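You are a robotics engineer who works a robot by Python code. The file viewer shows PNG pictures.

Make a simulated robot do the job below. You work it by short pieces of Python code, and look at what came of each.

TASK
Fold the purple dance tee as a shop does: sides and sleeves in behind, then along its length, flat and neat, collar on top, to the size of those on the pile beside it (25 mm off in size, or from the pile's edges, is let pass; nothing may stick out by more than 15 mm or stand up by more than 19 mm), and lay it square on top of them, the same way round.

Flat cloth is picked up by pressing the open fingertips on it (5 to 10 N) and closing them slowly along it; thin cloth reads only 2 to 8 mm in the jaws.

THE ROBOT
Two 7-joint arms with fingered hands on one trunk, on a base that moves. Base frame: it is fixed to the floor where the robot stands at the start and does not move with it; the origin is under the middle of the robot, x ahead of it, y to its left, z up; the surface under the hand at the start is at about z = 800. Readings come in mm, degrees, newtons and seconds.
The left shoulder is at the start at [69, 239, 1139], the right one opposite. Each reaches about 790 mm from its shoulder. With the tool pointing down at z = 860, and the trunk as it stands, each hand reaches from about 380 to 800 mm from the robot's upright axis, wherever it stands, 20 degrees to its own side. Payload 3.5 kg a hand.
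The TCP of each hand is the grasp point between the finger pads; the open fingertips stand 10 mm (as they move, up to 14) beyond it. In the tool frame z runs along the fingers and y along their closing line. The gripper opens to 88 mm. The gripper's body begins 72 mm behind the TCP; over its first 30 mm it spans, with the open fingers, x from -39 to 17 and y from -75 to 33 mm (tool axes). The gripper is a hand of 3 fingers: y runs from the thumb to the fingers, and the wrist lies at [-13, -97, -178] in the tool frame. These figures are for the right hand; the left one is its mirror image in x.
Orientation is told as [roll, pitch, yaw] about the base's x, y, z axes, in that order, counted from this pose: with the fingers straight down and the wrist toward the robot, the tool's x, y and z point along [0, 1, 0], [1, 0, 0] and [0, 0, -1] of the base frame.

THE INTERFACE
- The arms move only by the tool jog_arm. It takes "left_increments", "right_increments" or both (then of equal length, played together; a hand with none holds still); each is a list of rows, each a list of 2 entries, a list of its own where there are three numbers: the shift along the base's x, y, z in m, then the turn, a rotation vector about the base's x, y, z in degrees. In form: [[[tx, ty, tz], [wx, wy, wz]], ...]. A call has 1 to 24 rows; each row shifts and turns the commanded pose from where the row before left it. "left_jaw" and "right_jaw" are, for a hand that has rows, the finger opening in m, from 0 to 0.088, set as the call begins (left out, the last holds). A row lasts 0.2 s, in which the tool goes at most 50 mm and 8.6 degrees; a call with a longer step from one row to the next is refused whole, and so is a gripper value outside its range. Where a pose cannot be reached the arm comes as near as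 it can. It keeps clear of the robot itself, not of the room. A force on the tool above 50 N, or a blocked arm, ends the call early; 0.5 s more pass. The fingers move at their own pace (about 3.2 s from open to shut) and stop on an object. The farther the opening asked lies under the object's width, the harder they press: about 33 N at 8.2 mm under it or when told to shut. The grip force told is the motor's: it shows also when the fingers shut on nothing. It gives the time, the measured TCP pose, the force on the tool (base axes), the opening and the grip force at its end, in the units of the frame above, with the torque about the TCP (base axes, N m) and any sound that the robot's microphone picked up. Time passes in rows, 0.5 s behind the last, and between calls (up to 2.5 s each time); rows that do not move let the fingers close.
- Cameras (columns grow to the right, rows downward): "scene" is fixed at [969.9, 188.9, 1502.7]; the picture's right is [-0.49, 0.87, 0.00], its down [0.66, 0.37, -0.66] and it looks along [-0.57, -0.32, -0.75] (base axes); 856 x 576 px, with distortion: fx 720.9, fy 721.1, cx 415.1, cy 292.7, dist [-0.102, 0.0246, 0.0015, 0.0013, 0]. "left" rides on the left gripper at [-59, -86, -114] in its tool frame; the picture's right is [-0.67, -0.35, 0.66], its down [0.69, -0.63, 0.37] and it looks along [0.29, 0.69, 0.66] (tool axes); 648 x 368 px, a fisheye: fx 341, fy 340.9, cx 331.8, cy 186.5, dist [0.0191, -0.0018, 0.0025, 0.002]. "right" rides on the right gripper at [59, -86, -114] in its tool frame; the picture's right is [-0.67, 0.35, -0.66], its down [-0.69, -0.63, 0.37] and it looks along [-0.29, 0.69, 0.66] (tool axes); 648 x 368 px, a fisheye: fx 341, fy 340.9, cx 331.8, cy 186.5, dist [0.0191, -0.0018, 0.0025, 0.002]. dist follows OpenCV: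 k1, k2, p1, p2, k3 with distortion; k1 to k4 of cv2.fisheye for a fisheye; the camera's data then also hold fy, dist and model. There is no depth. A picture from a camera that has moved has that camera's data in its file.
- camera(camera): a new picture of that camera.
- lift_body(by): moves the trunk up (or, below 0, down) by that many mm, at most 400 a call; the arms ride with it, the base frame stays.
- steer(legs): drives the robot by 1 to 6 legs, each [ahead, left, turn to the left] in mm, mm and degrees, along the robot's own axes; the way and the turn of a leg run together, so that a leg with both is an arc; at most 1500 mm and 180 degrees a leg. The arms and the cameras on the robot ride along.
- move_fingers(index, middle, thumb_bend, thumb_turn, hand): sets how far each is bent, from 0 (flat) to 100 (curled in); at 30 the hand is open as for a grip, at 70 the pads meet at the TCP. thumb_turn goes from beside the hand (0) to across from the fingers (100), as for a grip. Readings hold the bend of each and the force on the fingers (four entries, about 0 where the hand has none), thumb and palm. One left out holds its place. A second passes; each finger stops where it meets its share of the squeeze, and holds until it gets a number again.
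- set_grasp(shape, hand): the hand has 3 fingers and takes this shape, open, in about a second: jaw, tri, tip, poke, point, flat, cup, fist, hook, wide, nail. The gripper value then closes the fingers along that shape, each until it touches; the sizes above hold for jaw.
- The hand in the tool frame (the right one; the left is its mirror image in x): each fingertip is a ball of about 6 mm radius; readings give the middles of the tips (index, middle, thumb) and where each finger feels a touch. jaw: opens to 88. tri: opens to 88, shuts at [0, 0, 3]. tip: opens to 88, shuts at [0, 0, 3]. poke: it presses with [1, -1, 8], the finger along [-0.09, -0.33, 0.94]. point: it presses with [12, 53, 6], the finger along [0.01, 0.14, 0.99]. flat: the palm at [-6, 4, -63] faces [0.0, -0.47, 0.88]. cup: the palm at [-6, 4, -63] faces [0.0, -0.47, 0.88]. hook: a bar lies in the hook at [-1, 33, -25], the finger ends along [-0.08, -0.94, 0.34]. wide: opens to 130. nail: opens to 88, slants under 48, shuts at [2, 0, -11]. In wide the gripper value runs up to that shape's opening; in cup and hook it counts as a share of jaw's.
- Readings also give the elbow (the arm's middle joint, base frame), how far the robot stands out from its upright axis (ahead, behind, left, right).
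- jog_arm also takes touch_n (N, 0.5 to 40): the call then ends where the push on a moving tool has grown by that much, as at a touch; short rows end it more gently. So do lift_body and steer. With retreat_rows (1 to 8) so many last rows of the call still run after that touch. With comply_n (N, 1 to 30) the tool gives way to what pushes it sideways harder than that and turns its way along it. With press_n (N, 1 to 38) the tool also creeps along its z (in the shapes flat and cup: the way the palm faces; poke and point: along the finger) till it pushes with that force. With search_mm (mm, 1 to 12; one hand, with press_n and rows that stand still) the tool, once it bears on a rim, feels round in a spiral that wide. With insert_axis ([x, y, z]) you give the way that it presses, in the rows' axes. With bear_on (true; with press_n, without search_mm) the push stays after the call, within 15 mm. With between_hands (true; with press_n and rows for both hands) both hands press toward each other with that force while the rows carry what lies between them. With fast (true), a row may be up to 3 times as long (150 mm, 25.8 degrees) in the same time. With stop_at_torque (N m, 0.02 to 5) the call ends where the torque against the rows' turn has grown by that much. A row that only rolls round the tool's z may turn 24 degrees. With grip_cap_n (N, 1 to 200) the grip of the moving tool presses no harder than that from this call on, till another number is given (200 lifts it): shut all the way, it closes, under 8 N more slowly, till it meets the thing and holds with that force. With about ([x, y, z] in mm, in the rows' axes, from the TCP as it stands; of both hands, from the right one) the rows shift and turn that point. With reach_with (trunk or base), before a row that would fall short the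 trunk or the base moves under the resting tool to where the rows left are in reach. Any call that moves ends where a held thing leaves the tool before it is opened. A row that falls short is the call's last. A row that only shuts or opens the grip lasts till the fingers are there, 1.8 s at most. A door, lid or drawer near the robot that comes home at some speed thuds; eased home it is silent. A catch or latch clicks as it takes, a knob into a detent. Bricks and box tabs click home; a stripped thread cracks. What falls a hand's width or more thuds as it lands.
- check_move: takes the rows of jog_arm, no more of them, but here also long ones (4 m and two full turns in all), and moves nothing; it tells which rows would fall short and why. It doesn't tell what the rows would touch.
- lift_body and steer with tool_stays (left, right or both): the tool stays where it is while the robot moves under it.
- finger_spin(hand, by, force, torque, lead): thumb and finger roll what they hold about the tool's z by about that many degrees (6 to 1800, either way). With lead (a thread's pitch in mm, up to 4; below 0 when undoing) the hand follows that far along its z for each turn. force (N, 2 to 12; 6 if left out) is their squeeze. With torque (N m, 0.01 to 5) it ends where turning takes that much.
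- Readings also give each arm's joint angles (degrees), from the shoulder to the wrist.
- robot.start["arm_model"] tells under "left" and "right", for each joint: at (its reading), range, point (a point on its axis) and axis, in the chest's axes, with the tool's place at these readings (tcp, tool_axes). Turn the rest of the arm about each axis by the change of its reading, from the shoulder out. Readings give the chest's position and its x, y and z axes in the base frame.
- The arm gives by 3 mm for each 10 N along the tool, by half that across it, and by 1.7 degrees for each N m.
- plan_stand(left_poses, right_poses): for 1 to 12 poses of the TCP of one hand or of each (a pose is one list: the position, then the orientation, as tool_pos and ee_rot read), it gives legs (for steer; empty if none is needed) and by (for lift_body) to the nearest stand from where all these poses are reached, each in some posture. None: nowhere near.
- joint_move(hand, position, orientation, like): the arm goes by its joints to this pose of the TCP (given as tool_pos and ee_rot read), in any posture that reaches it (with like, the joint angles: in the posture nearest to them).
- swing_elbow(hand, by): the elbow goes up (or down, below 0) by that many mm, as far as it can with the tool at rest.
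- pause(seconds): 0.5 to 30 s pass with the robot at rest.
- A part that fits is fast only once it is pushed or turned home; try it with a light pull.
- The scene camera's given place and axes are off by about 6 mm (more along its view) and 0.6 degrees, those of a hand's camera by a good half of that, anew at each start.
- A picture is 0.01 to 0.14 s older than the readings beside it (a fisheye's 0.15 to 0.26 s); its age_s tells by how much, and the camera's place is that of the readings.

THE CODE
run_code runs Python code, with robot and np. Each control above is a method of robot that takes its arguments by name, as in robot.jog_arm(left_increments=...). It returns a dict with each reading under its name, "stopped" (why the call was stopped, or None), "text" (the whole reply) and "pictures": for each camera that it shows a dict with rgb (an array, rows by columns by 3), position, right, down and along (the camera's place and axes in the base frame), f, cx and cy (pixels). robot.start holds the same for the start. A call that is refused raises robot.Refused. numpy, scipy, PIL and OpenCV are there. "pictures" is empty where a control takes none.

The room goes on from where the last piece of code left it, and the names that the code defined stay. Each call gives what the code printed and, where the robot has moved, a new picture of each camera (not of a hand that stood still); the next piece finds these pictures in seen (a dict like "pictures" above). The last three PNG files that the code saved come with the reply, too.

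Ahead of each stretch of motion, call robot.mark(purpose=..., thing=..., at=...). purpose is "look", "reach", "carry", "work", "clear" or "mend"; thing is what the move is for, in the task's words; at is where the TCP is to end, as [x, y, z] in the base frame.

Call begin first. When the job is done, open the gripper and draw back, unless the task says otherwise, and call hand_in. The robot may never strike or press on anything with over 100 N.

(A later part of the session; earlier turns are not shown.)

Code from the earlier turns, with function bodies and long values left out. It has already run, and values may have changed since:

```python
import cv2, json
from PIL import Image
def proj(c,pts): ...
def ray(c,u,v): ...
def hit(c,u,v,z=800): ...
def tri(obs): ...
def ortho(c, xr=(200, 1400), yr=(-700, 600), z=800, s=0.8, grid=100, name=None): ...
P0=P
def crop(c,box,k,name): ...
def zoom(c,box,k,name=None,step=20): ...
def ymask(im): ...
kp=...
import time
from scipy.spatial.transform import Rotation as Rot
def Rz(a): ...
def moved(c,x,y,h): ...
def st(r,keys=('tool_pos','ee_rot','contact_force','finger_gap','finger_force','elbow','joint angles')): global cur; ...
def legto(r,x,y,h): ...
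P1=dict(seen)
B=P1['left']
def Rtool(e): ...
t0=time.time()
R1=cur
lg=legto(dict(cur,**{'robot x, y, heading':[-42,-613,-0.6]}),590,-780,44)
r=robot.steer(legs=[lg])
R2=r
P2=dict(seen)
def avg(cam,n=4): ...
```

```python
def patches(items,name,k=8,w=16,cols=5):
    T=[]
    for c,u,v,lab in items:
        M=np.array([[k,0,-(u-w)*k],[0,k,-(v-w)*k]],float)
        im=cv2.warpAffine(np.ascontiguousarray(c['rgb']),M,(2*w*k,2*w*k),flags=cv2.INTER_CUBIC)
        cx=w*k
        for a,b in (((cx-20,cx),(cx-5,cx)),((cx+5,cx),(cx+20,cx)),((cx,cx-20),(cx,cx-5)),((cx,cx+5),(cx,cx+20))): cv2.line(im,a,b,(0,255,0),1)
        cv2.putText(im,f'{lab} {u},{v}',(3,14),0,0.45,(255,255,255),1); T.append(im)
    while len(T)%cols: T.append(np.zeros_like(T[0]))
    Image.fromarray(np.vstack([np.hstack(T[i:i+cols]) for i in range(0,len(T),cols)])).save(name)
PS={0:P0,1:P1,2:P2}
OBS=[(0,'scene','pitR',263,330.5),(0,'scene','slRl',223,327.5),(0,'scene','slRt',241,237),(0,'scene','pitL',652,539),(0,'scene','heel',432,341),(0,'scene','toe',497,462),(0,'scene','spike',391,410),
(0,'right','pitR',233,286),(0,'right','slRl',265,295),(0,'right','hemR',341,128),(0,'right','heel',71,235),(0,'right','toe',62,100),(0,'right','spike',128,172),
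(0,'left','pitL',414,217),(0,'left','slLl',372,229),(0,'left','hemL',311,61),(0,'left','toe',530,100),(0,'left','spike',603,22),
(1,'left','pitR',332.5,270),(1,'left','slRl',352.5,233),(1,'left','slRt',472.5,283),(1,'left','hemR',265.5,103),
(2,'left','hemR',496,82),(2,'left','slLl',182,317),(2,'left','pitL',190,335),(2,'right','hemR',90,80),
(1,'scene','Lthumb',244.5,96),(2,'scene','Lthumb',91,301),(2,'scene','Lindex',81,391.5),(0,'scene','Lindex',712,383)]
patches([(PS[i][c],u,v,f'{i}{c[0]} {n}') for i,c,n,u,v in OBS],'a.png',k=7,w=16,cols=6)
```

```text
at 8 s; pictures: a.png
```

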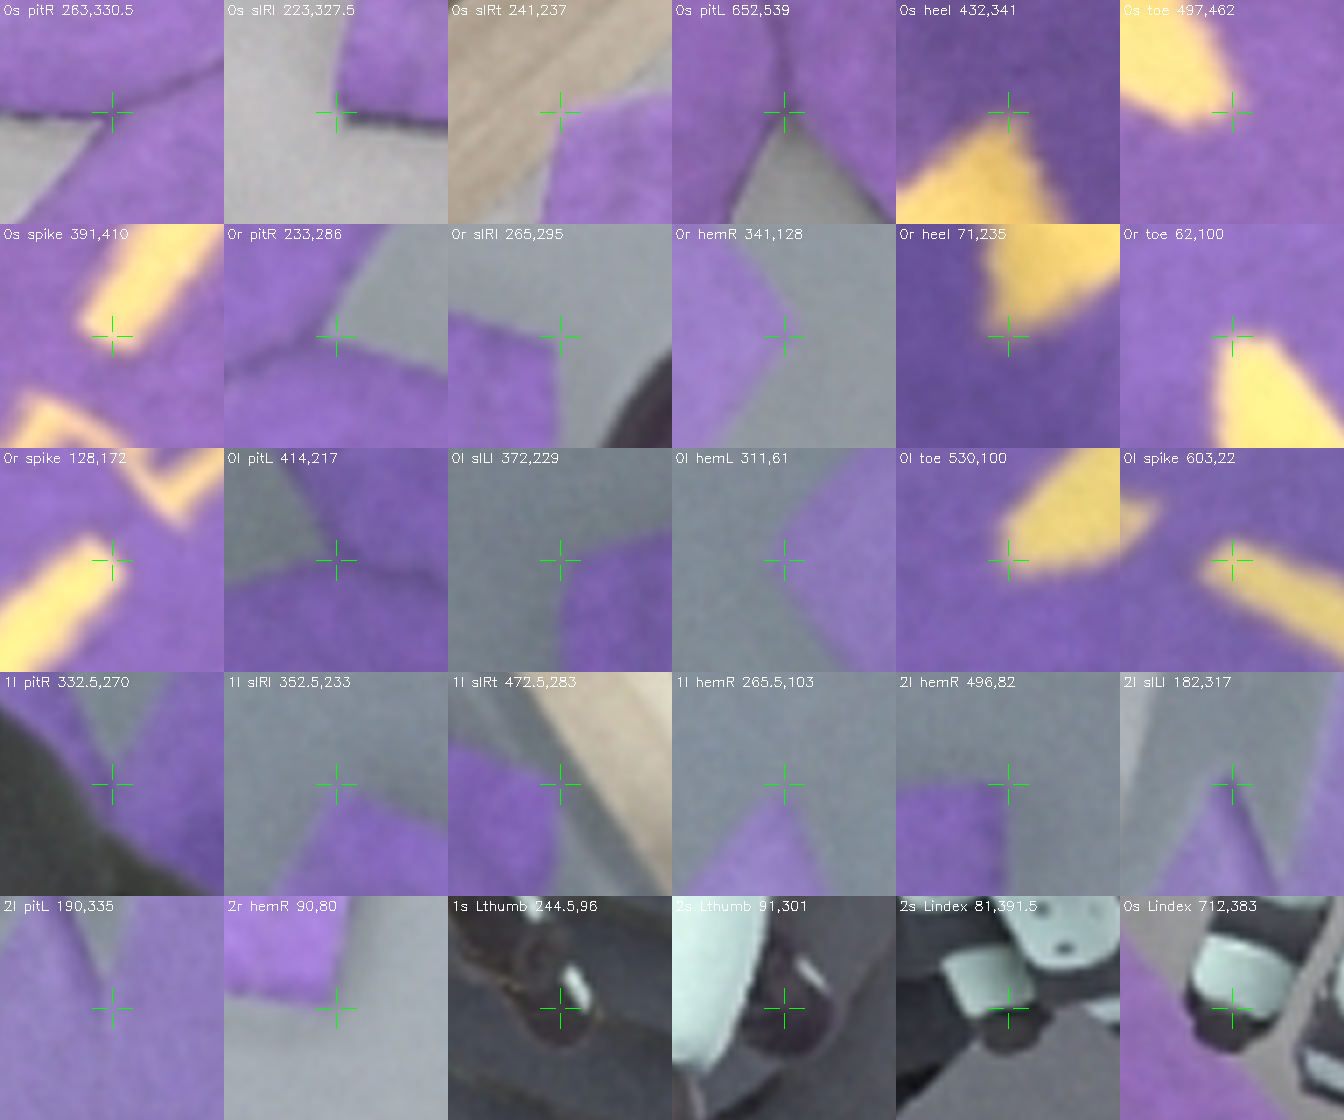

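```python
from scipy.optimize import least_squares
OBS=[(0,'scene','pitR',262.5,331),(0,'scene','slRl',223,328),(0,'scene','slRt',241,237),(0,'scene','pitL',652,539),(0,'scene','heel',432,341),(0,'scene','toe',497.5,462),(0,'scene','spike',390,410),
(0,'right','pitR',231,286),(0,'right','slRl',265,296),(0,'right','hemR',342,128),(0,'right','heel',70,235),(0,'right','toe',61,100),(0,'right','spike',128,171),
(0,'left','pitL',414,217),(0,'left','slLl',372,229),(0,'left','hemL',310.5,61),(0,'left','toe',529,101),(0,'left','spike',600,21),
(1,'left','pitR',332.5,269),(1,'left','slRl',352.5,233),(1,'left','slRt',472.5,283),(1,'left','hemR',265.5,103),
(2,'left','hemR',496,81.5),(2,'left','slLl',182,316),(2,'left','pitL',189,335),(2,'right','hemR',89.5,79.7),(0,'scene','slLl',692,577),
(0,'right','p_colL',349,52.3),(1,'left','p_colL',215.8,98.7),(2,'right','p_colL',208.5,33),
(0,'right','p_colR',387.8,98.2),(1,'left','p_colR',251.5,52),(2,'right','p_colR',212.5,105.5),
(0,'right','p_shL',340.3,25.8),(1,'left','p_shL',198.2,106.5),(2,'right','p_shL',229,9),
(0,'right','p_shR',409.5,107.8),(1,'left','p_shR',260.8,27),(2,'right','p_shR',247,145.5),
(0,'right','p_farR',425.3,67),(1,'left','p_farR',244.8,4),
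(0,'right','p_farL',373.7,5.3),(1,'left','p_farL',196.2,67),(2,'right','p_farL',352,56),
(0,'right','p_botR',395.5,115),(1,'left','p_botR',274,37.5),(2,'right','p_botR',231.5,157),
(0,'right','p_botcolR',374,104),(1,'left','p_botcolR',261,63),(2,'right','p_botcolR',198.5,116),
(0,'right','p_heel',404,67.5),(1,'left','p_heel',236,31),(2,'right','p_heel',313.5,114),
(1,'left','t2',315,21.3),(2,'right','t2',155,222.5),
(1,'left','leg',461,160),(1,'right','leg',155,136.5),(2,'right','leg',109.5,303)]
RS={0:robot.start,1:R1,2:R2}
def tips(rr,h): return np.array(rr[h+'_tool_pos'])+np.array(rr[h+'_fingertips'])@Rtool(rr[h+'_ee_rot']).T
KN=[(1,tips(R1,'left')[2],244,96.5),(2,tips(R2,'left')[2],91.5,301.5),(2,tips(R2,'left')[0],81,391.5),(0,tips(RS[0],'left')[0],711.5,383),(0,tips(RS[0],'right')[0],288,148.5),(0,tips(RS[0],'right')[2],343.5,92.5)]
def corr(c,p):
    d=dict(c); M=np.stack([c['right'],c['down'],c['along']],1)
    U,_,Vt=np.linalg.svd(M); M=U@Vt
    d['position']=c['position']+M@p[:3]; M2=M@Rot.from_rotvec(p[3:6],degrees=True).as_matrix()
    d['right'],d['down'],d['along']=M2.T; return d
def bundle(OBS,KN,flat,verbose=True):
    names=sorted({o[2] for o in OBS}); ci={'scene':0,'left':1,'right':2}
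    X0=[]
    for n in names:
        ob=[(PS[i][c],u,v) for i,c,m,u,v in OBS if m==n]
        X0.append(hit(*ob[0],803) if n in flat else tri(ob)[0])
    x0=np.concatenate([np.zeros(18),[803],np.ravel(X0)])
    def f(x,det=False):
        res=[];D=[]
        for i,c,n,u,v in OBS:
            j=names.index(n); p=x[19+3*j:22+3*j]; a,b=proj(corr(PS[i][c],x[6*ci[c]:6*ci[c]+6]),p)
            s=1.5 if (n.startswith('p_far') or n.startswith('p_sh') or n in('leg','p_heel')) else 0.7
            res+=[(a-u)/s,(b-v)/s]; D.append((i,c,n,round(float(a-u),1),round(float(b-v),1)))
        for i,p,u,v in KN:
            a,b=proj(corr(PS[i]['scene'],x[:6]),p); res+=[(a-u)/1.2,(b-v)/1.2]; D.append((i,'tip',round(float(a-u),1),round(float(b-v),1)))
        for n in flat:
            if n in names: res.append((x[21+3*names.index(n)]-x[18])/1.0)
        if 'leg' in names: res.append(x[21+3*names.index('leg')]/3)
        res+=list(x[:6]/[4,4,7,.4,.4,.4])+list(x[6:12]/[2.2,2.2,4,.25,.25,.25])+list(x[12:18]/[2.2,2.2,4,.25,.25,.25])
        return D if det else np.array(res,float)
    s=least_squares(f,x0,loss='soft_l1'); x=s.x
    CAL={k:x[6*i:6*i+6] for k,i in ci.items()}; PT={n:x[19+3*j:22+3*j] for j,n in enumerate(names)}
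    if verbose:
        print({k:np.round(v,2).tolist() for k,v in CAL.items()},'z',x[18]); print({k:np.round(v,1).tolist() for k,v in PT.items()})
        print([d for d in f(x,True) if abs(d[-1])>1.2 or abs(d[-2])>1.2])
    return CAL,PT,x[18]
FLAT=['pitR','slRl','slRt','pitL','heel','toe','spike','hemR','hemL','slLl']
CAL,PT,ZC=bundle(OBS,KN,FLAT)
def C(pics,k): return corr(pics[k],CAL[k])
for k,v in kp.items(): print(k,hit(C(P0,'scene'),*v,z=ZC))
ortho(C(P2,'right'),xr=(1120,1650),yr=(-450,0),z=PT['p_farL'][2],s=1.8,grid=50,name='a.png')
```

```text
{'scene': [-1.38, 1.92, 2.88, -0.22, -0.28, 0.16], 'left': [0.55, 3.43, 2.09, -0.19, -0.02, 0.01], 'right': [0.96, 7.6, -1.78, -0.12, 0.38, -0.04]} z 802.666464650648
{'heel': [504.3, -55.6, 803.1], 'hemL': [1020.9, 232.9, 802.7], 'hemR': [1009.7, -260.8, 802.2], 'leg': [1123.5, -493.9, 0.0], 'p_botR': [1222.5, -364.3, 805.1], 'p_botcolR': [1177.4, -297.6, 802.3], 'p_colL': [1186.9, -156.3, 839.4], 'p_colR': [1181.7, -304.6, 841.0], 'p_farL': [1538.0, -101.8, 854.7], 'p_farR': [1541.9, -371.8, 851.4], 'p_heel': [1358.3, -299.5, 859.9], 'p_shL': [1223.7, -95.7, 853.9], 'p_shR': [1223.6, -367.4, 849.8], 'pitL': [612.4, 255.3, 800.5], 'pitR': [591.7, -245.5, 802.4], 'slLl': [634.7, 301.9, 803.7], 'slRl': [611.4, -292.4, 802.4], 'slRt': [472.8, -372.4, 802.2], 'spike': [612.6, -50.6, 803.5], 't2': [1099.6, -458.7, 799.7], 'toe': [611.9, 82.4, 803.2]}
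[(0, 'right', 'hemR', 1.6, -1.1), (2, 'left', 'pitL', 0.1, -2.0), (1, 'left', 'p_heel', -0.8, 1.3), (1, 'left', 'leg', 3.3, -4.4), (1, 'right', 'leg', -1.3, 0.1), (2, 'right', 'leg', 0.5, -2.5), (0, 'tip', 0.0, 1.7)]
collarR [312.8 -60.  802.7]
collarL [320.1  94.8 802.7]
neckR [328.  -75.3 802.7]
neckL [334.2 107.9 802.7]
shR [ 367.9 -195.2  802.7]
shL [383.1 223.2 802.7]
slvR_top [ 474.2 -372.2  802.7]
slvR_low [ 611.4 -291.8  802.7]
pitR [ 590.6 -245.1  802.7]
slvL_top [504.2 388.9 802.7]
pitL [614.9 255.1 802.7]
slvL_low [633.6 302.1 802.7]
sideR [ 947.8 -255.5  802.7]
sideL [657.9 251.9 802.7]
tblR [ 286.1 -355.5  802.7]
tblL [318.1 394.2 802.7]
at 8 s; pictures: a.png
```

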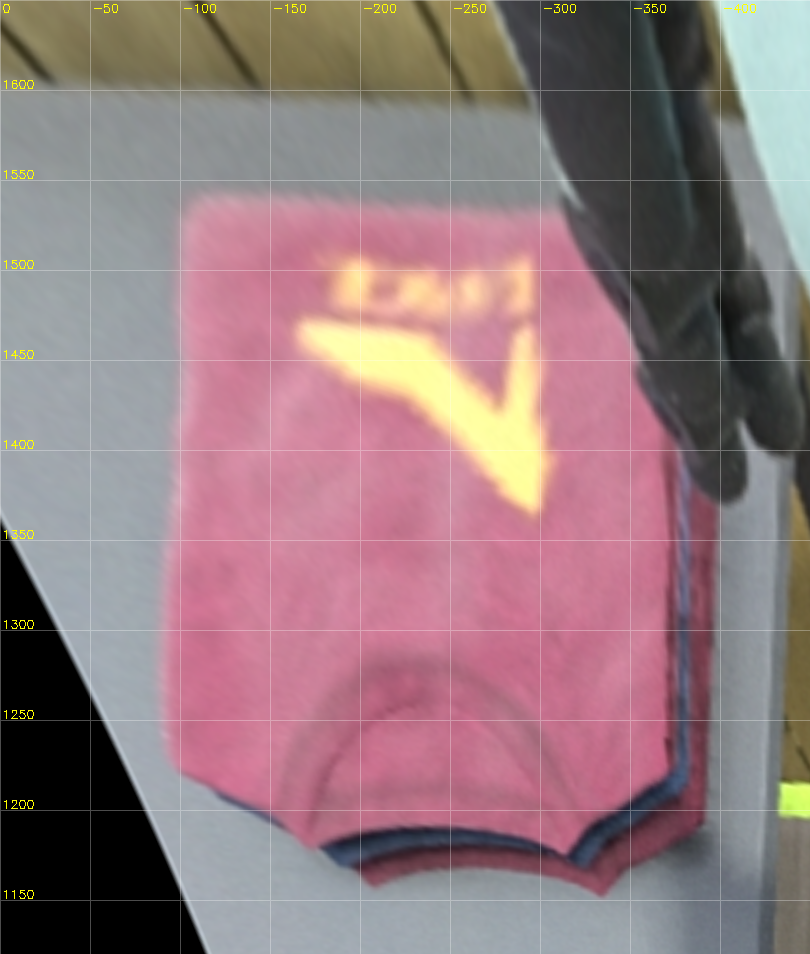

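```python
TH=-2.5; O=np.array([316.5,17.4,0]); U=Rz(TH)@[1,0,0]; V=Rz(TH)@[0,1,0]
def W(u,v,z): return O+u*U+v*V+[0,0,z]
def UV(p): d=np.array(p,float)-O; return np.round([d@U,d@V,d[2]],1)
for n in PT: print(n,UV(PT[n]))
robot.mark(purpose='reach',thing='purple dance tee',at=W(65,-137,830).tolist())
g=W(370,-700,0)
r=robot.steer(legs=[legto(cur,g[0],g[1],87.5)]); st(r); R3=r
```

```text
heel [190.8 -64.7 803.1]
hemL [694.3 246.  802.7]
hemR [ 704.7 -247.7  802.2]
leg [ 828.6 -475.6    0. ]
p_botR [ 921.8 -341.8  805.1]
p_botcolR [ 873.8 -277.2  802.3]
p_colL [ 877.2 -135.6  839.4]
p_colR [ 878.5 -283.9  841. ]
p_farL [1225.5  -65.8  854.7]
p_farR [1241.2 -335.4  851.4]
p_heel [1054.6 -271.2  859.9]
p_shL [911.2 -73.5 853.9]
p_shR [ 923.  -344.9  849.8]
pitL [285.3 250.6 800.5]
pitR [ 286.4 -250.7  802.4]
slLl [305.4 298.1 803.7]
slRl [ 308.1 -296.6  802.4]
slRt [ 173.2 -382.6  802.2]
spike [298.8 -55.  803.5]
t2 [ 803.2 -441.5  799.7]
toe [292.3  77.8 803.2]
t 10.6 stopped None base [650.4, -700.0, 88.0] chest [654.2, -680.6, 1141.5]
  left {'tool_pos': [429.6, -183.5, 994.4], 'ee_rot': [0.1, 0.2, 87.8], 'contact_force': [-0.9, 0.5, -1.6], 'finger_gap': 87.8, 'finger_force': 0.1, 'elbow': [323.0, -416.0, 936.0], 'joint angles': [44.0, 26.0, 3.0, 121.1, 94.8, -160.8, 92.3]}
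  right {'tool_pos': [853.0, -184.9, 1094.2], 'ee_rot': [0.0, 0.1, 87.6], 'contact_force': [-0.6, -1.5, -1.5], 'finger_gap': 87.8, 'finger_force': 0.1, 'elbow': [1098.0, -448.0, 1279.0], 'joint angles': [114.4, 73.8, -86.3, 114.7, -125.6, 84.7, -134.7]}
at 11 s; pictures: scene, right, left
```

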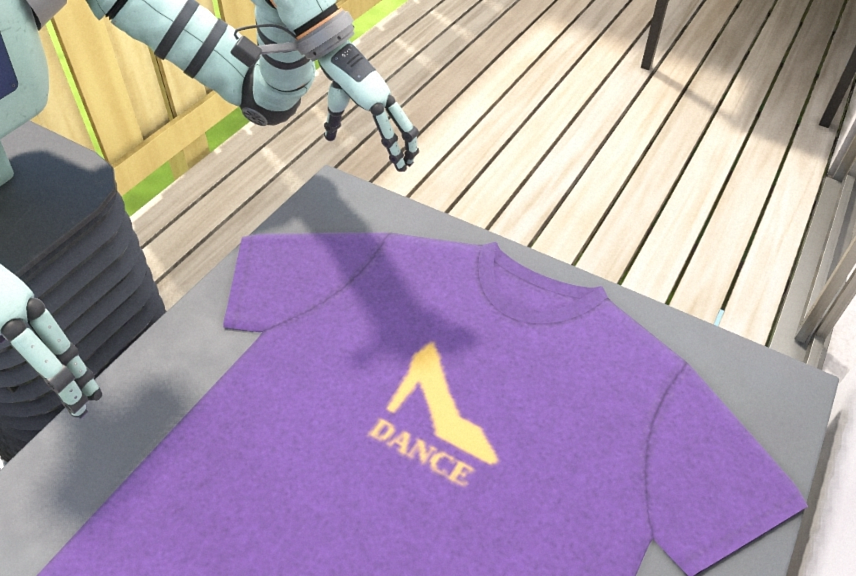

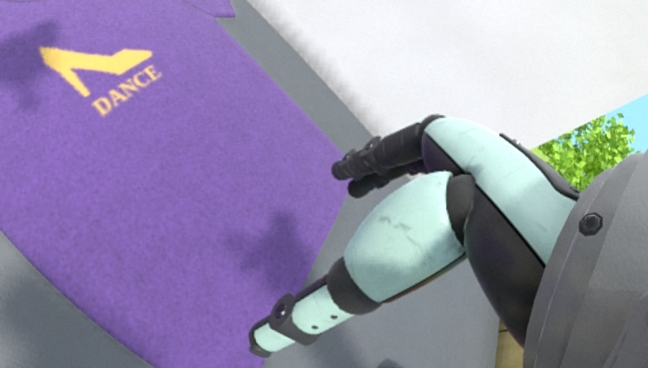

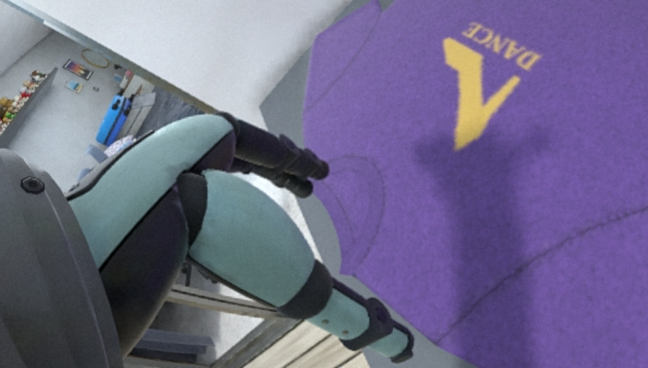

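```python
P3=dict(seen)
half=[(0,77),(15,92),(60,210),(173,381),(306,297),(286,250),(700,247)]
OUT=np.array([W(u,v,803) for u,v in half]+[W(u,-v,803) for u,v in half[::-1]])
def draw(c,polys,k=2):
    im=cv2.resize(c['rgb'],None,fx=k,fy=k,interpolation=cv2.INTER_CUBIC)
    for poly,col in polys:
        pts=np.concatenate([np.linspace(poly[i],poly[(i+1)%len(poly)],15) for i in range(len(poly))])
        u,v=proj(c,pts)
        for a,b in zip(u,v):
            if a>-100: cv2.circle(im,(int((a+.5)*k),int((b+.5)*k)),1,col,-1)
    return im
Image.fromarray(np.vstack([draw(C(P3,k),[(OUT,(0,255,0))]) for k in ('left','right')])).save('a.png')
# pose helpers: pose=(pos, Rot); the orientation is counted from the straight-down pose
def ori(tilt=0,yaw=90+TH,lean=0):  # tilt>0: fingertips point ahead (tool +y side)
    return Rot.from_euler('z',yaw,degrees=True)*Rot.from_euler('y',-tilt,degrees=True)*Rot.from_euler('x',lean,degrees=True)
def now(h): return (np.array(cur[h+'_tool_pos'],float),Rot.from_euler('xyz',cur[h+'_ee_rot'],degrees=True))
def incs(start,poses):
    rows=[];p0,r0=start
    for p,r in poses:
        rows.append([((np.array(p)-p0)/1000).tolist(),(r*r0.inv()).as_rotvec(degrees=True).tolist()]); p0,r0=np.array(p),r
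    return rows
from scipy.spatial.transform import Slerp
from scipy.interpolate import PchipInterpolator
def path(way,n,ease=True):
    # way: list of (pos,Rot) incl. start; smooth, n rows
    Pp=np.array([w[0] for w in way],float); Rr=Rot.concatenate([w[1] for w in way])
    d=np.r_[0,np.cumsum([max(np.linalg.norm(Pp[i+1]-Pp[i]),3*np.degrees((Rr[i+1]*Rr[i].inv()).magnitude()),1e-3) for i in range(len(way)-1)])]; d/=d[-1]
    t=np.arange(1,n+1)/n
    if ease: t=0.5*t+0.5*(0.5-0.5*np.cos(np.pi*t))
    t=np.clip(t,0,1); f=PchipInterpolator(d,Pp); s=Slerp(d,Rr)
    return [(f(x),s(x)) for x in t]
uL,uR=66,674
seq=[(-137,830,0),(-137,811,0),(-60,930,8),(30,1050,18),(-100,930,25),(-200,835,35),(-305,822,40)]
r=robot.check_move(left_increments=incs(now('left'),[(W(uL,v,z),ori(t)) for v,z,t in seq]),right_increments=incs(now('right'),[(W(uR,v,z),ori(t)) for v,z,t in seq])); print(r['text'])
seq=[(-55,830,0),(-55,811,0),(-170,930,0),(-290,1050,0),(-170,930,-15),(-80,822,-30)]
r=robot.check_move(left_increments=incs(now('left'),[(W(uL,v,z),ori(t)) for v,z,t in seq]),right_increments=incs(now('right'),[(W(uR,v,z),ori(t)) for v,z,t in seq])); print(r['text'])
```

```text
right hand would fall short: row 5, 6, 7 (row 5: joint 5 at its end (1 is at the shoulder); short by 42.0 mm and 2.0 degrees; another posture of the arm reaches the last pose; with reach_with the robot looks for a place from which the rows are in reach)
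left fingertips at the last pose, as now bent (base frame): [[376.0, -253.0, 853.0], [362.0, -251.0, 853.0], [367.0, -329.0, 790.0]]
right fingertips at the last pose, as now bent (base frame): [[973.0, -279.0, 853.0], [987.0, -278.0, 853.0], [975.0, -356.0, 790.0]]
right hand would fall short: row 6 (row 6: joint 7 at its end (1 is at the shoulder); short by 34.0 mm and 4.0 degrees; another posture of the arm reaches the last pose; with reach_with the robot looks for a place from which the rows are in reach)
left fingertips at the last pose, as now bent (base frame): [[386.0, -26.0, 797.0], [372.0, -25.0, 796.0], [377.0, -111.0, 847.0]]
right fingertips at the last pose, as now bent (base frame): [[983.0, -52.0, 797.0], [997.0, -52.0, 796.0], [984.0, -137.0, 847.0]]
at 11 s; pictures: scene, a.png
```

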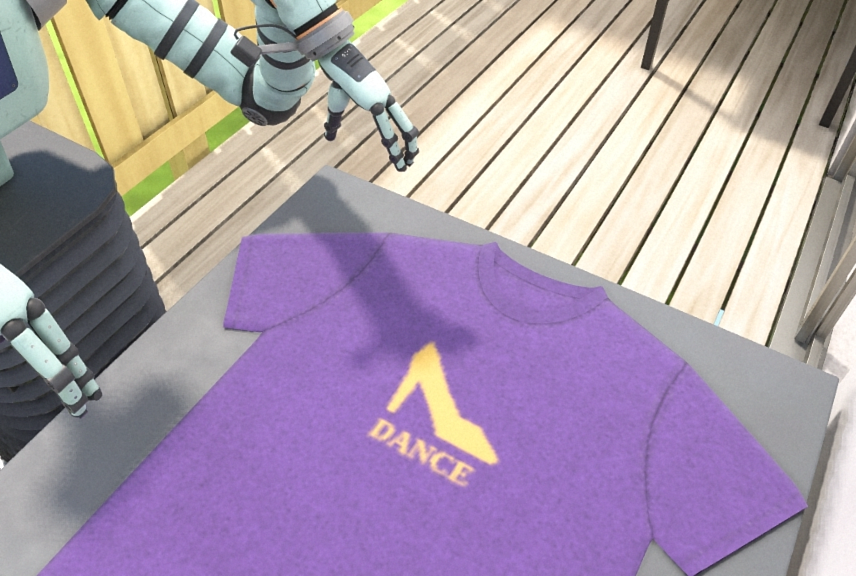

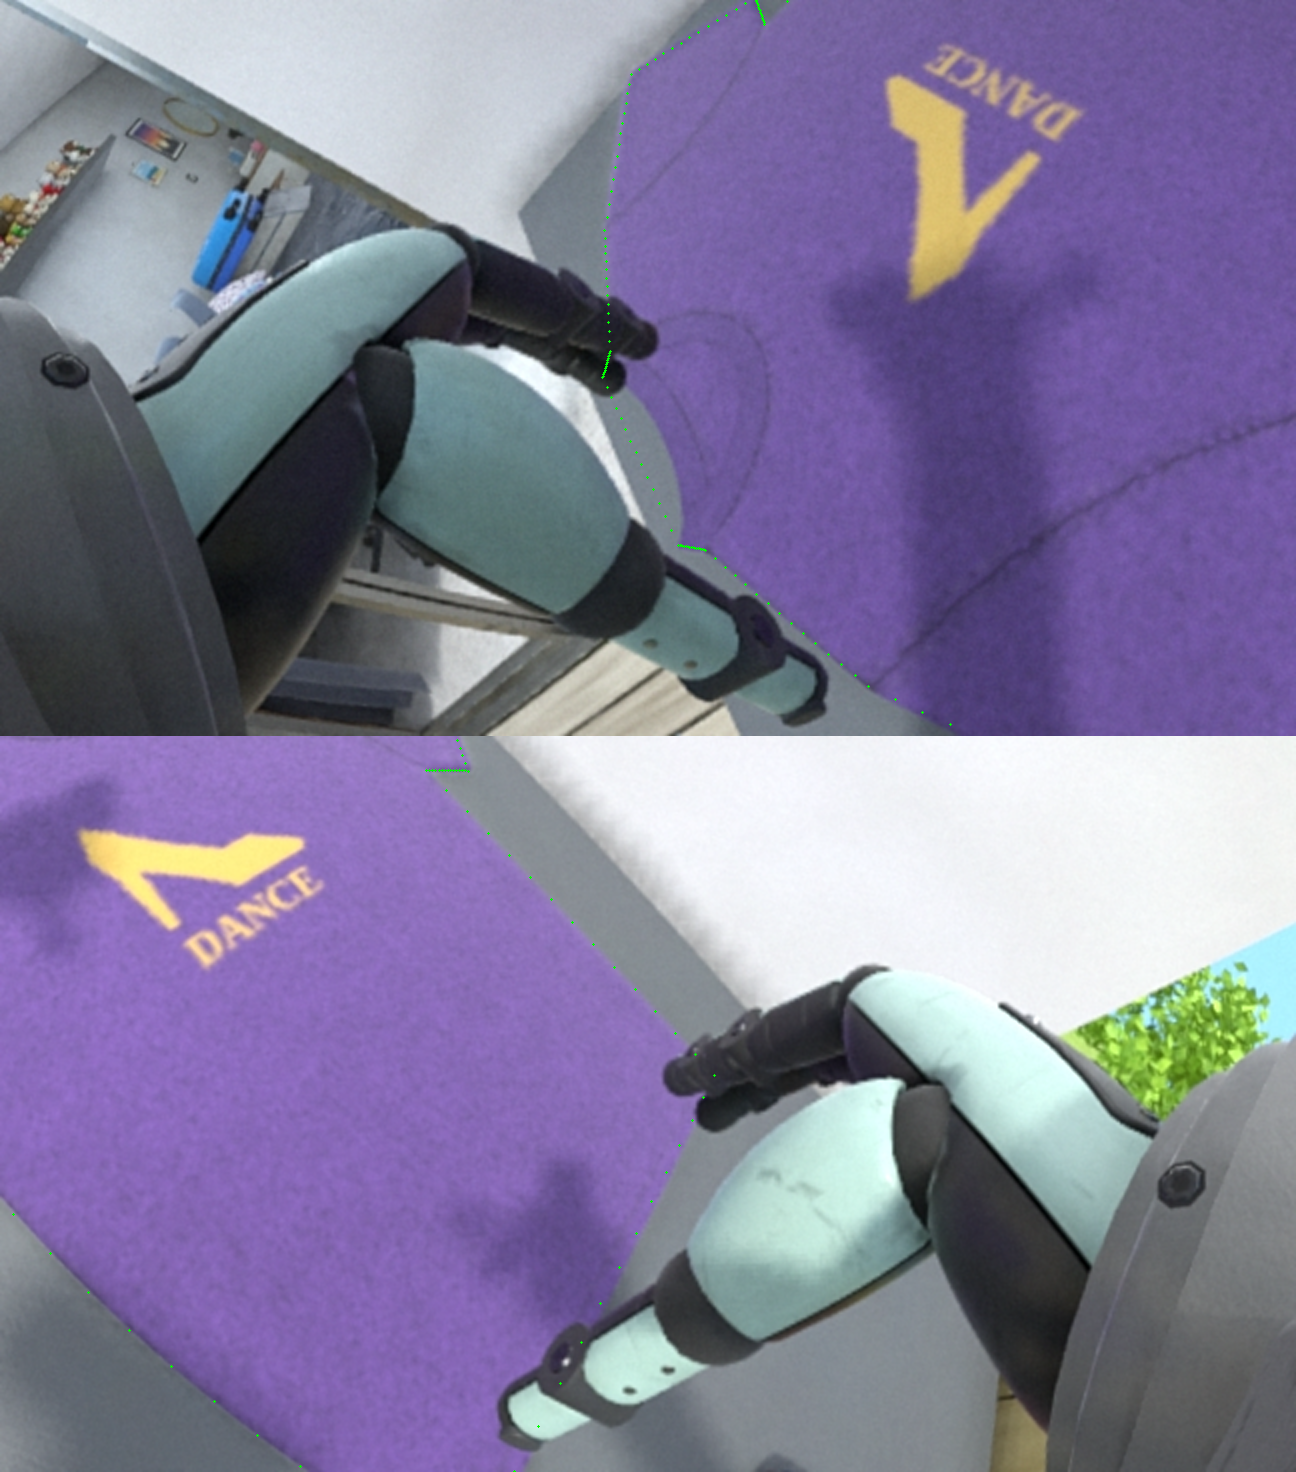

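```python
AM=robot.start['arm_model']
def rotm(a,t):
    a=a/np.linalg.norm(a); K=np.array([[0,-a[2],a[1]],[a[2],0,-a[0]],[-a[1],a[0],0]]); return np.eye(3)+np.sin(t)*K+(1-np.cos(t))*K@K
MD={h:{k:np.array(v,float) for k,v in AM[h].items()} for h in AM}
for h in MD:
    Uu,_,Vt=np.linalg.svd(MD[h]['tool_axes'].T); MD[h]['R0']=Uu@Vt
def fk(h,q):
    m=MD[h]; R=np.eye(3); t=np.zeros(3); pts=[];axs=[]
    for i in range(7):
        pts.append(R@m['point'][i]+t); axs.append(R@m['axis'][i])
        Ri=rotm(m['axis'][i],np.radians(q[i]-m['at'][i])); ti=m['point'][i]-Ri@m['point'][i]
        t=R@ti+t; R=R@Ri
    return R@m['tcp']+t,R@m['R0'],np.array(pts),np.array(axs)
T0=np.array([[0,1,0],[1,0,0],[0,0,-1.]]).T
def chest(r): return np.array(r['chest position'],float),np.array(r['chest axes'],float).T
def ik(h,ch,pose,q0,it=150,center=0.0,elb=None):
    cp,cR=ch; pt=cR.T@(pose[0]-cp); Rt=cR.T@pose[1].as_matrix()@T0
    lo,hi=MD[h]['range'].T; q=np.clip(np.array(q0,float),lo,hi)
    for k in range(it):
        p,R,pts,ax=fk(h,q)
        e=np.r_[(pt-p)/200,cv2.Rodrigues(Rt@R.T)[0].ravel()]
        J=np.vstack([np.cross(ax,p-pts).T/200,ax.T])
        free=np.ones(7)
        for _ in range(2):
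            Jf=J*free; Ji=Jf.T@np.linalg.inv(Jf@Jf.T+2e-3*np.eye(6)); dq=Ji@e
            if center and k<it-15:
                g=-((q-(lo+hi)/2)/((hi-lo)/2))**7*center; dq=dq+(np.eye(7)-Ji@Jf)@(g*free)
            free=free*~(((q<=lo+1e-6)&(dq<0))|((q>=hi-1e-6)&(dq>0)))
        dq=np.degrees(dq); dq*=min(1,12/max(abs(dq).max(),1e-9)); q=np.clip(q+dq,lo,hi)
        if abs(dq).max()<0.02: break
    p,R,pts,ax=fk(h,q); err=np.linalg.norm(pt-p)+3*np.degrees(np.linalg.norm(cv2.Rodrigues(Rt@R.T)[0]))
    return q,err,cp+pts@cR.T
ch=chest(cur)
for h in ('left','right'):
    p,R,pts,ax=fk(h,cur[h+'_joint angles']); print(ch[0]+ch[1]@p,cur[h+'_tool_pos'],ch[0]+ch[1]@pts[3],cur[h+'_elbow'])
seqA=[(-137,830,0),(-60,930,8),(30,1050,18),(-100,930,25),(-200,835,35),(-305,822,40),(-330,900,25),(-55,830,0),(-170,930,0),(-290,1050,0),(-170,930,-15),(-80,822,-30)]
rng=np.random.default_rng(0)
def margin(h,q): lo,hi=MD[h]['range'].T; return np.minimum(q-lo,hi-q).min()
for h,u in (('right',uR),('left',uL)):
    poses=[(W(u,v,z),ori(t)) for v,z,t in seqA]; sols=[]
    lo,hi=MD[h]['range'].T
    for k in range(40):
        q0=cur[h+'_joint angles'] if k==0 else lo+(hi-lo)*rng.random(7)
        q,e,pts=ik(h,ch,poses[0],q0,center=0.5)
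        if e<2 and not any(abs(q-s).max()<15 for s in sols): sols.append(q)
    for q in sols:
        print(h,'start',np.round(q)); qq=q; out=[]
        for i in range(1,len(poses)):
            for ps in path([poses[i-1],poses[i]],4,False): qq,e,pts=ik(h,ch,ps,qq,it=40,center=0.5)
            out.append((round(e),round(margin(h,qq)),round(pts[3][2])))
        print('   ',out)
```

```text
[ 429.4864631  -185.07639112  996.10070676] [429.6, -183.5, 994.4] [ 323.16301691 -415.21098186  936.41669996] [323.0, -416.0, 936.0]
[ 852.2466329  -186.85002394 1095.58285175] [853.0, -184.9, 1094.2] [1097.57160593 -447.06866713 1278.91828081] [1098.0, -448.0, 1279.0]
right start [  81.   73.  -98.  100. -145.   44. -118.]
    [(0, 32, 1209), (0, 32, 1245), (23, 0, 1096), (38, 0, 889), (31, 0, 902), (35, 0, 938), (0, 39, 1159), (0, 29, 1220), (0, 5, 1247), (0, 24, 1231), (27, 0, 1143)]
right start [ 97. -19. 120. 100. -16. -76. -58.]
    [(0, 8, 1100), (0, 22, 1078), (0, 35, 879), (0, 25, 852), (0, 14, 883), (29, 0, 1027), (0, 69, 1004), (0, 31, 1076), (0, 8, 1219), (0, 43, 1116), (0, 40, 1061)]
right start [ 30.  29.  -1.  98.  53. -97.  42.]
    [(0, 55, 980), (0, 66, 1066), (0, 35, 964), (0, 24, 902), (0, 14, 908), (29, 0, 1027), (0, 69, 1004), (0, 31, 1076), (0, 8, 1219), (0, 43, 1116), (0, 40, 1061)]
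right start [ 61.  72. -69. 100.  62. -56.  75.]
    [(0, 53, 1120), (0, 68, 1146), (0, 34, 1086), (0, 24, 968), (0, 14, 940), (29, 0, 1027), (0, 69, 1004), (0, 31, 1076), (0, 8, 1219), (0, 43, 1116), (0, 40, 1061)]
right start [ 44. -11.  43.  99. 137. 104. 115.]
    [(0, 13, 978), (0, 19, 1142), (0, 4, 1129), (1, 0, 1081), (9, 0, 1006), (36, 0, 1108), (0, 11, 1060), (0, 5, 1160), (0, 6, 1267), (0, 7, 1150), (0, 26, 1055)]
left start [ 32.  41. -13.  98.  57. -89.  51.]
    [(0, 55, 1004), (0, 67, 1079), (0, 35, 984), (0, 24, 914), (0, 14, 915), (31, 0, 1004), (0, 68, 997), (0, 31, 1068), (0, 8, 1207), (0, 43, 1117), (0, 40, 1061)]
left start [ 44. -11.  41.  99. 138. 104. 117.]
    [(0, 13, 975), (0, 18, 1140), (0, 4, 1132), (1, 0, 1081), (15, 0, 1007), (37, 0, 1105), (0, 11, 1062), (0, 4, 1164), (0, 5, 1269), (0, 6, 1153), (0, 26, 1055)]
left start [  82.   72.  -98.  100. -145.   45. -117.]
    [(0, 31, 1209), (0, 33, 1245), (26, 0, 1067), (40, 0, 889), (34, 0, 901), (54, 0, 903), (0, 39, 1159), (0, 28, 1220), (0, 5, 1247), (0, 25, 1232), (27, 0, 1141)]
left start [ 62.  71. -70. 100.  62. -57.  76.]
    [(0, 54, 1119), (0, 68, 1146), (0, 34, 1083), (0, 24, 966), (0, 14, 938), (31, 0, 1004), (0, 68, 997), (0, 31, 1068), (0, 8, 1207), (0, 43, 1117), (0, 40, 1061)]
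at 11 s; pictures: none, as the robot has not moved
```

```python
pose=(W(uR,-140,950),ori(0))
q,e,pts=ik('right',ch,pose,[61,60,-55,100,62,-65,70]); print(np.round(q),e,pts[3])
robot.mark(purpose='reach',thing='purple dance tee, near side at the hem',at=W(uR,-137,812).tolist())
r=robot.joint_move(hand='right',position=pose[0].tolist(),orientation=[0,0,87.5],like=q.tolist()); st(r)
```

```text
[ 63.  77. -52. 107.  81. -74.  71.] 7.180770378939414e-05 [1156.69820816 -484.76122591 1134.27605023]
t 15.0 stopped None base [650.4, -700.0, 88.0] chest [654.4, -680.5, 1140.5]
  left {'tool_pos': [429.8, -183.8, 994.6], 'ee_rot': [0.1, 0.2, 87.8], 'contact_force': [0.8, -1.4, -0.3], 'finger_gap': 87.8, 'finger_force': 0.0, 'elbow': [321.0, -415.0, 937.0], 'joint angles': [44.1, 26.5, 2.8, 121.1, 95.5, -161.0, 92.9]}
  right {'tool_pos': [984.2, -151.9, 950.0], 'ee_rot': [0.1, -0.2, 87.4], 'contact_force': [0.5, -1.1, -0.4], 'finger_gap': 87.8, 'finger_force': 0.2, 'elbow': [1158.0, -487.0, 1134.0], 'joint angles': [62.4, 77.7, -51.6, 107.3, 81.1, -74.4, 71.3]}
at 15 s; pictures: scene, right
```

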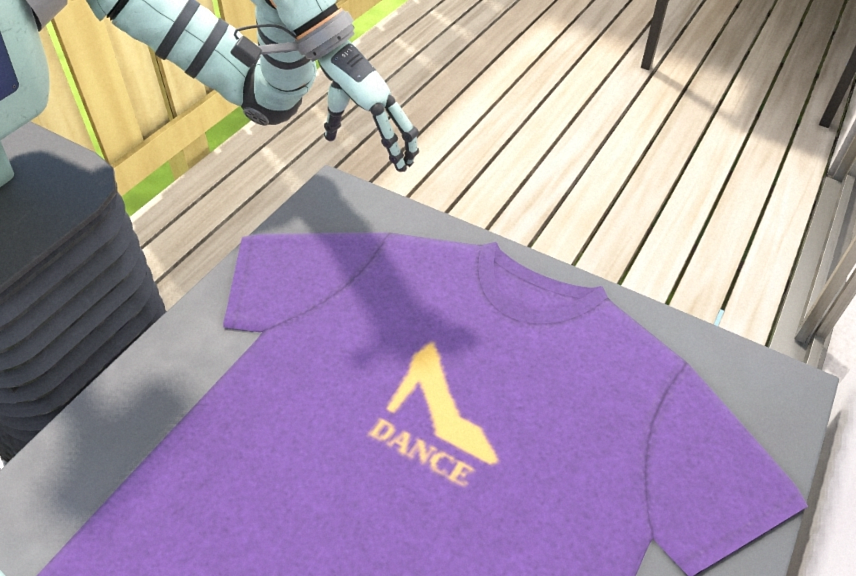

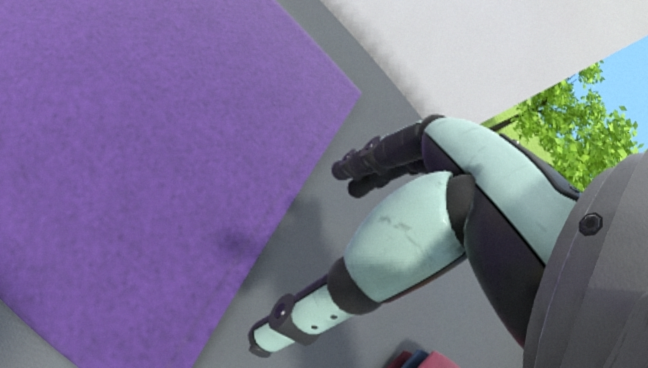

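```python
c=C(seen,'right'); print([UV(hit(c,*p,803)).tolist() for p in ((363,93),(270,243),(191,366),(78,366),(1,301))])
CMD={h:now(h) for h in ('left','right')}
def jog(L=None,R=None,quiet=False,**kw):
    a={}
    if L is not None: a['left_increments']=incs(CMD['left'],L)
    if R is not None: a['right_increments']=incs(CMD['right'],R)
    r=robot.jog_arm(**a,**kw)
    if L is not None: CMD['left']=L[-1]
    if R is not None: CMD['right']=R[-1]
    st(r)
    for h in ('left','right'): print('   ',h,'uvz',UV(r[h+'_tool_pos']).tolist(),'cmd',UV(CMD[h][0]).tolist())
    extra=[l for l in r['text'].split('\n') if l.split(':')[0] not in r]
    if extra: print(extra)
    return r
def chk(L=None,R=None):
    a={}
    if L is not None: a['left_increments']=incs(CMD['left'],L)
    if R is not None: a['right_increments']=incs(CMD['right'],R)
    t=robot.check_move(**a)['text']; print(t); return t
vF=-137
seq=[(-137,830,0),(-137,811,0),(-60,930,8),(30,1050,18),(-100,930,25),(-200,835,35),(-305,822,40)]
chk([(W(uL,v,z),ori(t)) for v,z,t in seq],[(W(uR,v,z),ori(t)) for v,z,t in seq])
robot.mark(purpose='reach',thing='purple dance tee, near fold line at shoulder and hem',at=W(uL,vF,815).tolist())
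L=path([CMD['left'],(W(uL+4,vF-3,870),ori(0)),(W(uL,vF,824),ori(0))],8); R=path([CMD['right'],(W(uR,vF,824),ori(0))],8)
r=jog(L,R,left_jaw=0.060,right_jaw=0.060); print(r['left_fingertips'],r['right_fingertips'])
```

```text
[[706.9, 252.3, 803.0], [708.8, -67.1, 803.0], [705.4, -199.3, 803.0], [637.7, -248.2, 803.0], [571.3, -249.8, 803.0]]
every row is in reach
left fingertips at the last pose, as now bent (base frame): [[375.0, -253.0, 853.0], [362.0, -251.0, 853.0], [367.0, -329.0, 790.0]]
right fingertips at the last pose, as now bent (base frame): [[973.0, -278.0, 852.0], [987.0, -277.0, 852.0], [974.0, -355.0, 789.0]]
t 17.6 stopped None base [650.4, -700.0, 88.0] chest [654.3, -681.0, 1141.8]
  left {'tool_pos': [376.3, -123.1, 824.9], 'ee_rot': [0.1, 0.2, 87.7], 'contact_force': [-0.5, -0.1, 0.2], 'finger_gap': 58.0, 'finger_force': 0.1, 'elbow': [304.0, -480.0, 896.0], 'joint angles': [29.7, 26.3, 0.5, 98.2, 50.6, -97.4, 41.1]}
  right {'tool_pos': [983.2, -148.9, 824.3], 'ee_rot': [-0.1, 0.3, 87.4], 'contact_force': [0.6, -0.3, -0.6], 'finger_gap': 60.5, 'finger_force': 0.1, 'elbow': [1143.0, -482.0, 1067.0], 'joint angles': [51.3, 67.7, -55.2, 99.2, 62.1, -62.6, 70.6]}
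    left uvz [65.9, -137.8, 824.9] cmd [66.0, -137.0, 824.0]
    right uvz [673.3, -137.1, 824.3] cmd [674.0, -137.0, 824.0]
[[-4.8, 36.4, 3.6], [9.7, 34.4, 3.6], [0.7, -36.4, 1.3]] [[4.8, 36.4, 4.4], [-8.7, 36.3, 2.7], [0.5, -36.0, 3.0]]
at 18 s; pictures: scene, right, left
```

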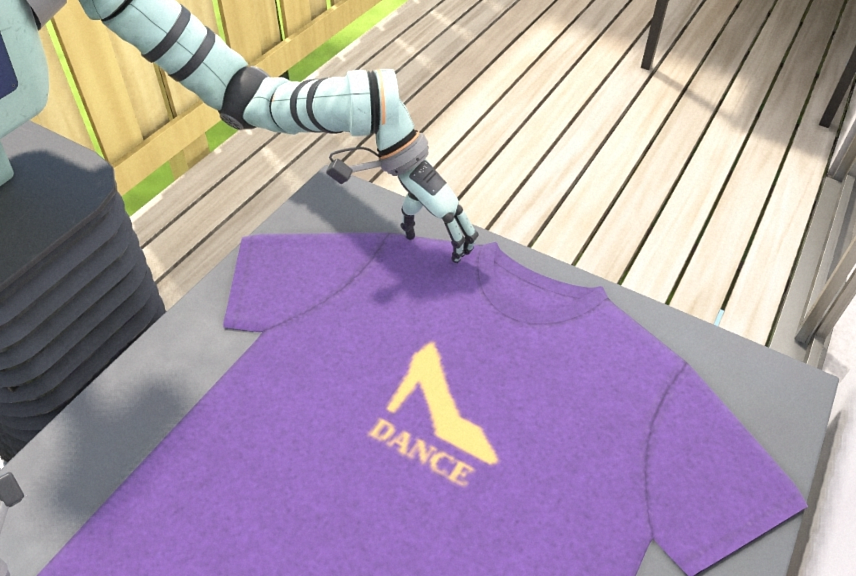

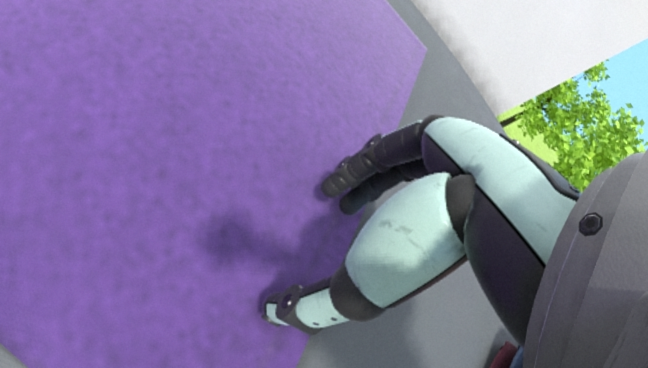

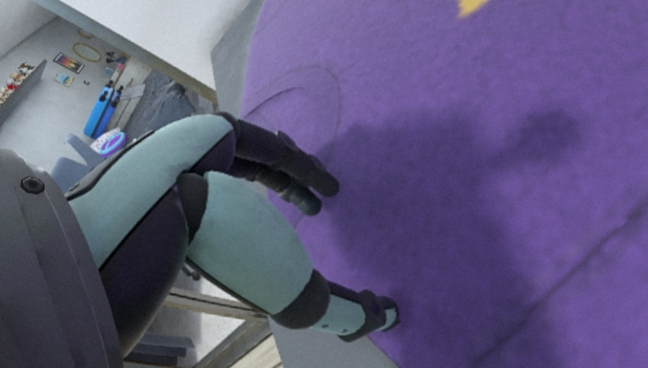

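```python
Z=[[0,0,0],[0,0,0]]
def ff(r):
    for h in ('left','right'): print('   ',h,'finger forces',r[h+'_finger forces'],'tips',r[h+'_fingertips'],'uvz',UV(r[h+'_tool_pos']).tolist())
r=robot.jog_arm(left_increments=[[[0,0,-0.005],[0,0,0]]]+[Z]*5,right_increments=[[[0,0,-0.005],[0,0,0]]]+[Z]*5,press_n=7); st(r); ff(r); print([l for l in r['text'].split('\n') if l.split(':')[0] not in r])
```

```text
t 19.1 stopped None base [650.5, -700.0, 87.9] chest [653.9, -682.1, 1141.9]
  left {'tool_pos': [376.0, -123.7, 812.7], 'ee_rot': [0.1, 0.1, 87.7], 'contact_force': [0.8, -1.3, 1.0], 'finger_gap': 58.0, 'finger_force': 0.2, 'elbow': [305.0, -485.0, 893.0], 'joint angles': [28.9, 26.1, -0.2, 96.9, 49.1, -94.6, 39.8]}
  right {'tool_pos': [983.3, -148.7, 810.9], 'ee_rot': [-0.2, -0.1, 87.4], 'contact_force': [0.6, -1.0, 8.0], 'finger_gap': 60.5, 'finger_force': 0.1, 'elbow': [1141.0, -482.0, 1058.0], 'joint angles': [50.0, 66.4, -55.4, 97.9, 59.4, -60.9, 70.5]}
    left finger forces [0.0, 0.0, 0.0, 0.0, 0.0, 0.0] tips [[-4.8, 36.4, 3.6], [9.7, 34.4, 3.6], [0.7, -36.4, 1.3]] uvz [65.6, -138.4, 812.7]
    right finger forces [0.1, 0.1, 0.0, 0.1, 0.0, 0.0] tips [[4.8, 36.4, 4.4], [-8.7, 36.3, 2.7], [0.0, -37.5, 3.4]] uvz [673.4, -136.9, 810.9]
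[]
at 19 s; pictures: scene, right, left
```

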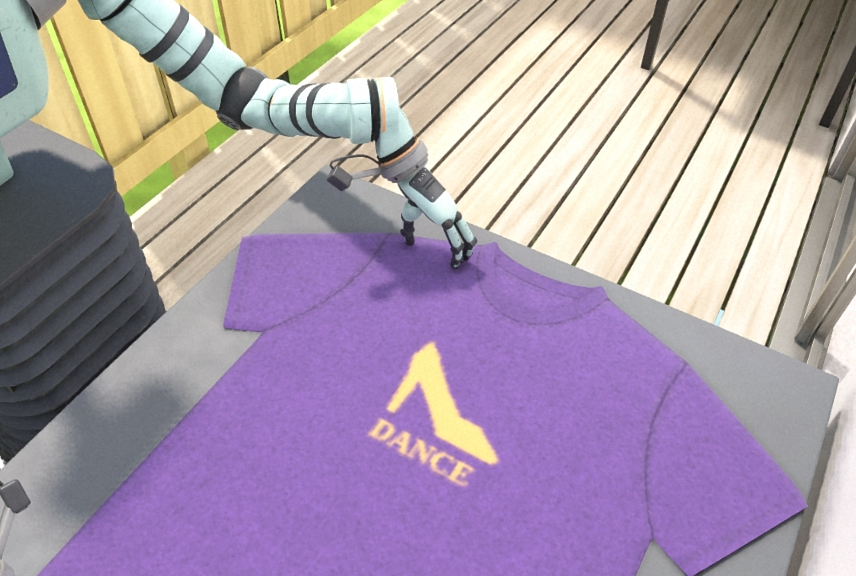

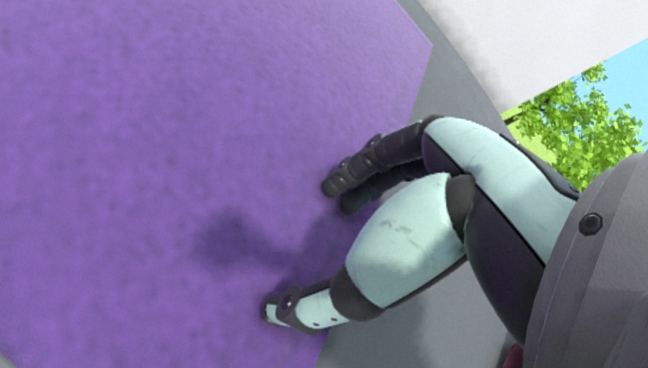

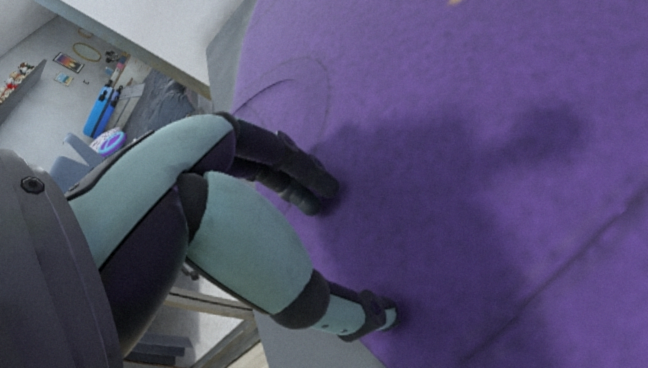

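```python
r=robot.jog_arm(left_increments=[Z]*4,right_increments=[Z]*4,press_n=7); st(r); ff(r)
if r['left_contact_force'][2]>4.5 and r['right_contact_force'][2]>4.5:
    r=robot.jog_arm(left_increments=[Z]*12,right_increments=[Z]*12,press_n=7,left_jaw=0,right_jaw=0); st(r); ff(r); print([l for l in r['text'].split('\n') if l.split(':')[0] not in r])
```

```text
t 20.4 stopped None base [650.4, -700.0, 88.0] chest [654.2, -682.7, 1141.9]
  left {'tool_pos': [376.1, -123.5, 811.0], 'ee_rot': [0.2, -0.2, 87.7], 'contact_force': [0.8, -3.3, 6.0], 'finger_gap': 58.0, 'finger_force': 0.0, 'elbow': [305.0, -485.0, 893.0], 'joint angles': [28.7, 26.1, -0.3, 96.7, 48.5, -93.7, 39.4]}
  right {'tool_pos': [983.2, -149.4, 811.2], 'ee_rot': [-0.3, -0.2, 87.4], 'contact_force': [0.3, -0.3, 6.2], 'finger_gap': 60.5, 'finger_force': 0.1, 'elbow': [1141.0, -482.0, 1058.0], 'joint angles': [50.0, 66.4, -55.4, 98.0, 59.3, -61.0, 70.6]}
    left finger forces [0.1, 0.1, 0.0, 0.1, 0.0, 0.0] tips [[-4.8, 34.9, 2.4], [9.7, 34.4, 3.6], [0.7, -36.4, 1.3]] uvz [65.7, -138.2, 811.0]
    right finger forces [0.0, 0.1, 0.0, 0.1, 0.0, 0.0] tips [[4.8, 36.4, 4.4], [-8.7, 36.3, 2.7], [-0.2, -36.1, 2.1]] uvz [673.3, -137.6, 811.2]
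t 26.1 stopped None base [650.5, -700.0, 88.0] chest [654.4, -682.5, 1141.9]
  left {'tool_pos': [376.6, -123.3, 811.7], 'ee_rot': [0.1, -0.2, 87.1], 'contact_force': [2.8, -1.0, 7.8], 'finger_gap': 0.0, 'finger_force': 33.2, 'elbow': [304.0, -485.0, 893.0], 'joint angles': [28.7, 26.3, -0.3, 96.7, 49.1, -93.5, 38.9]}
  right {'tool_pos': [983.4, -149.2, 811.3], 'ee_rot': [-0.1, 0.2, 87.4], 'contact_force': [-1.5, 0.4, 5.5], 'finger_gap': 0.0, 'finger_force': 33.0, 'elbow': [1141.0, -482.0, 1059.0], 'joint angles': [50.1, 66.3, -55.4, 97.7, 60.1, -61.1, 70.2]}
    left finger forces [0.0, 0.1, 0.1, 0.0, 0.0, 0.1] tips [[-5.1, 2.0, 3.8], [9.6, 2.8, 4.1], [0.0, -9.7, 3.1]] uvz [66.2, -137.9, 811.7]
    right finger forces [0.0, 0.0, 0.1, 0.1, 0.1, 0.0] tips [[5.3, 2.9, 4.3], [-8.4, 1.7, 3.3], [-0.3, -8.9, 2.5]] uvz [673.5, -137.4, 811.3]
[]
at 26 s; pictures: scene, right, left
```

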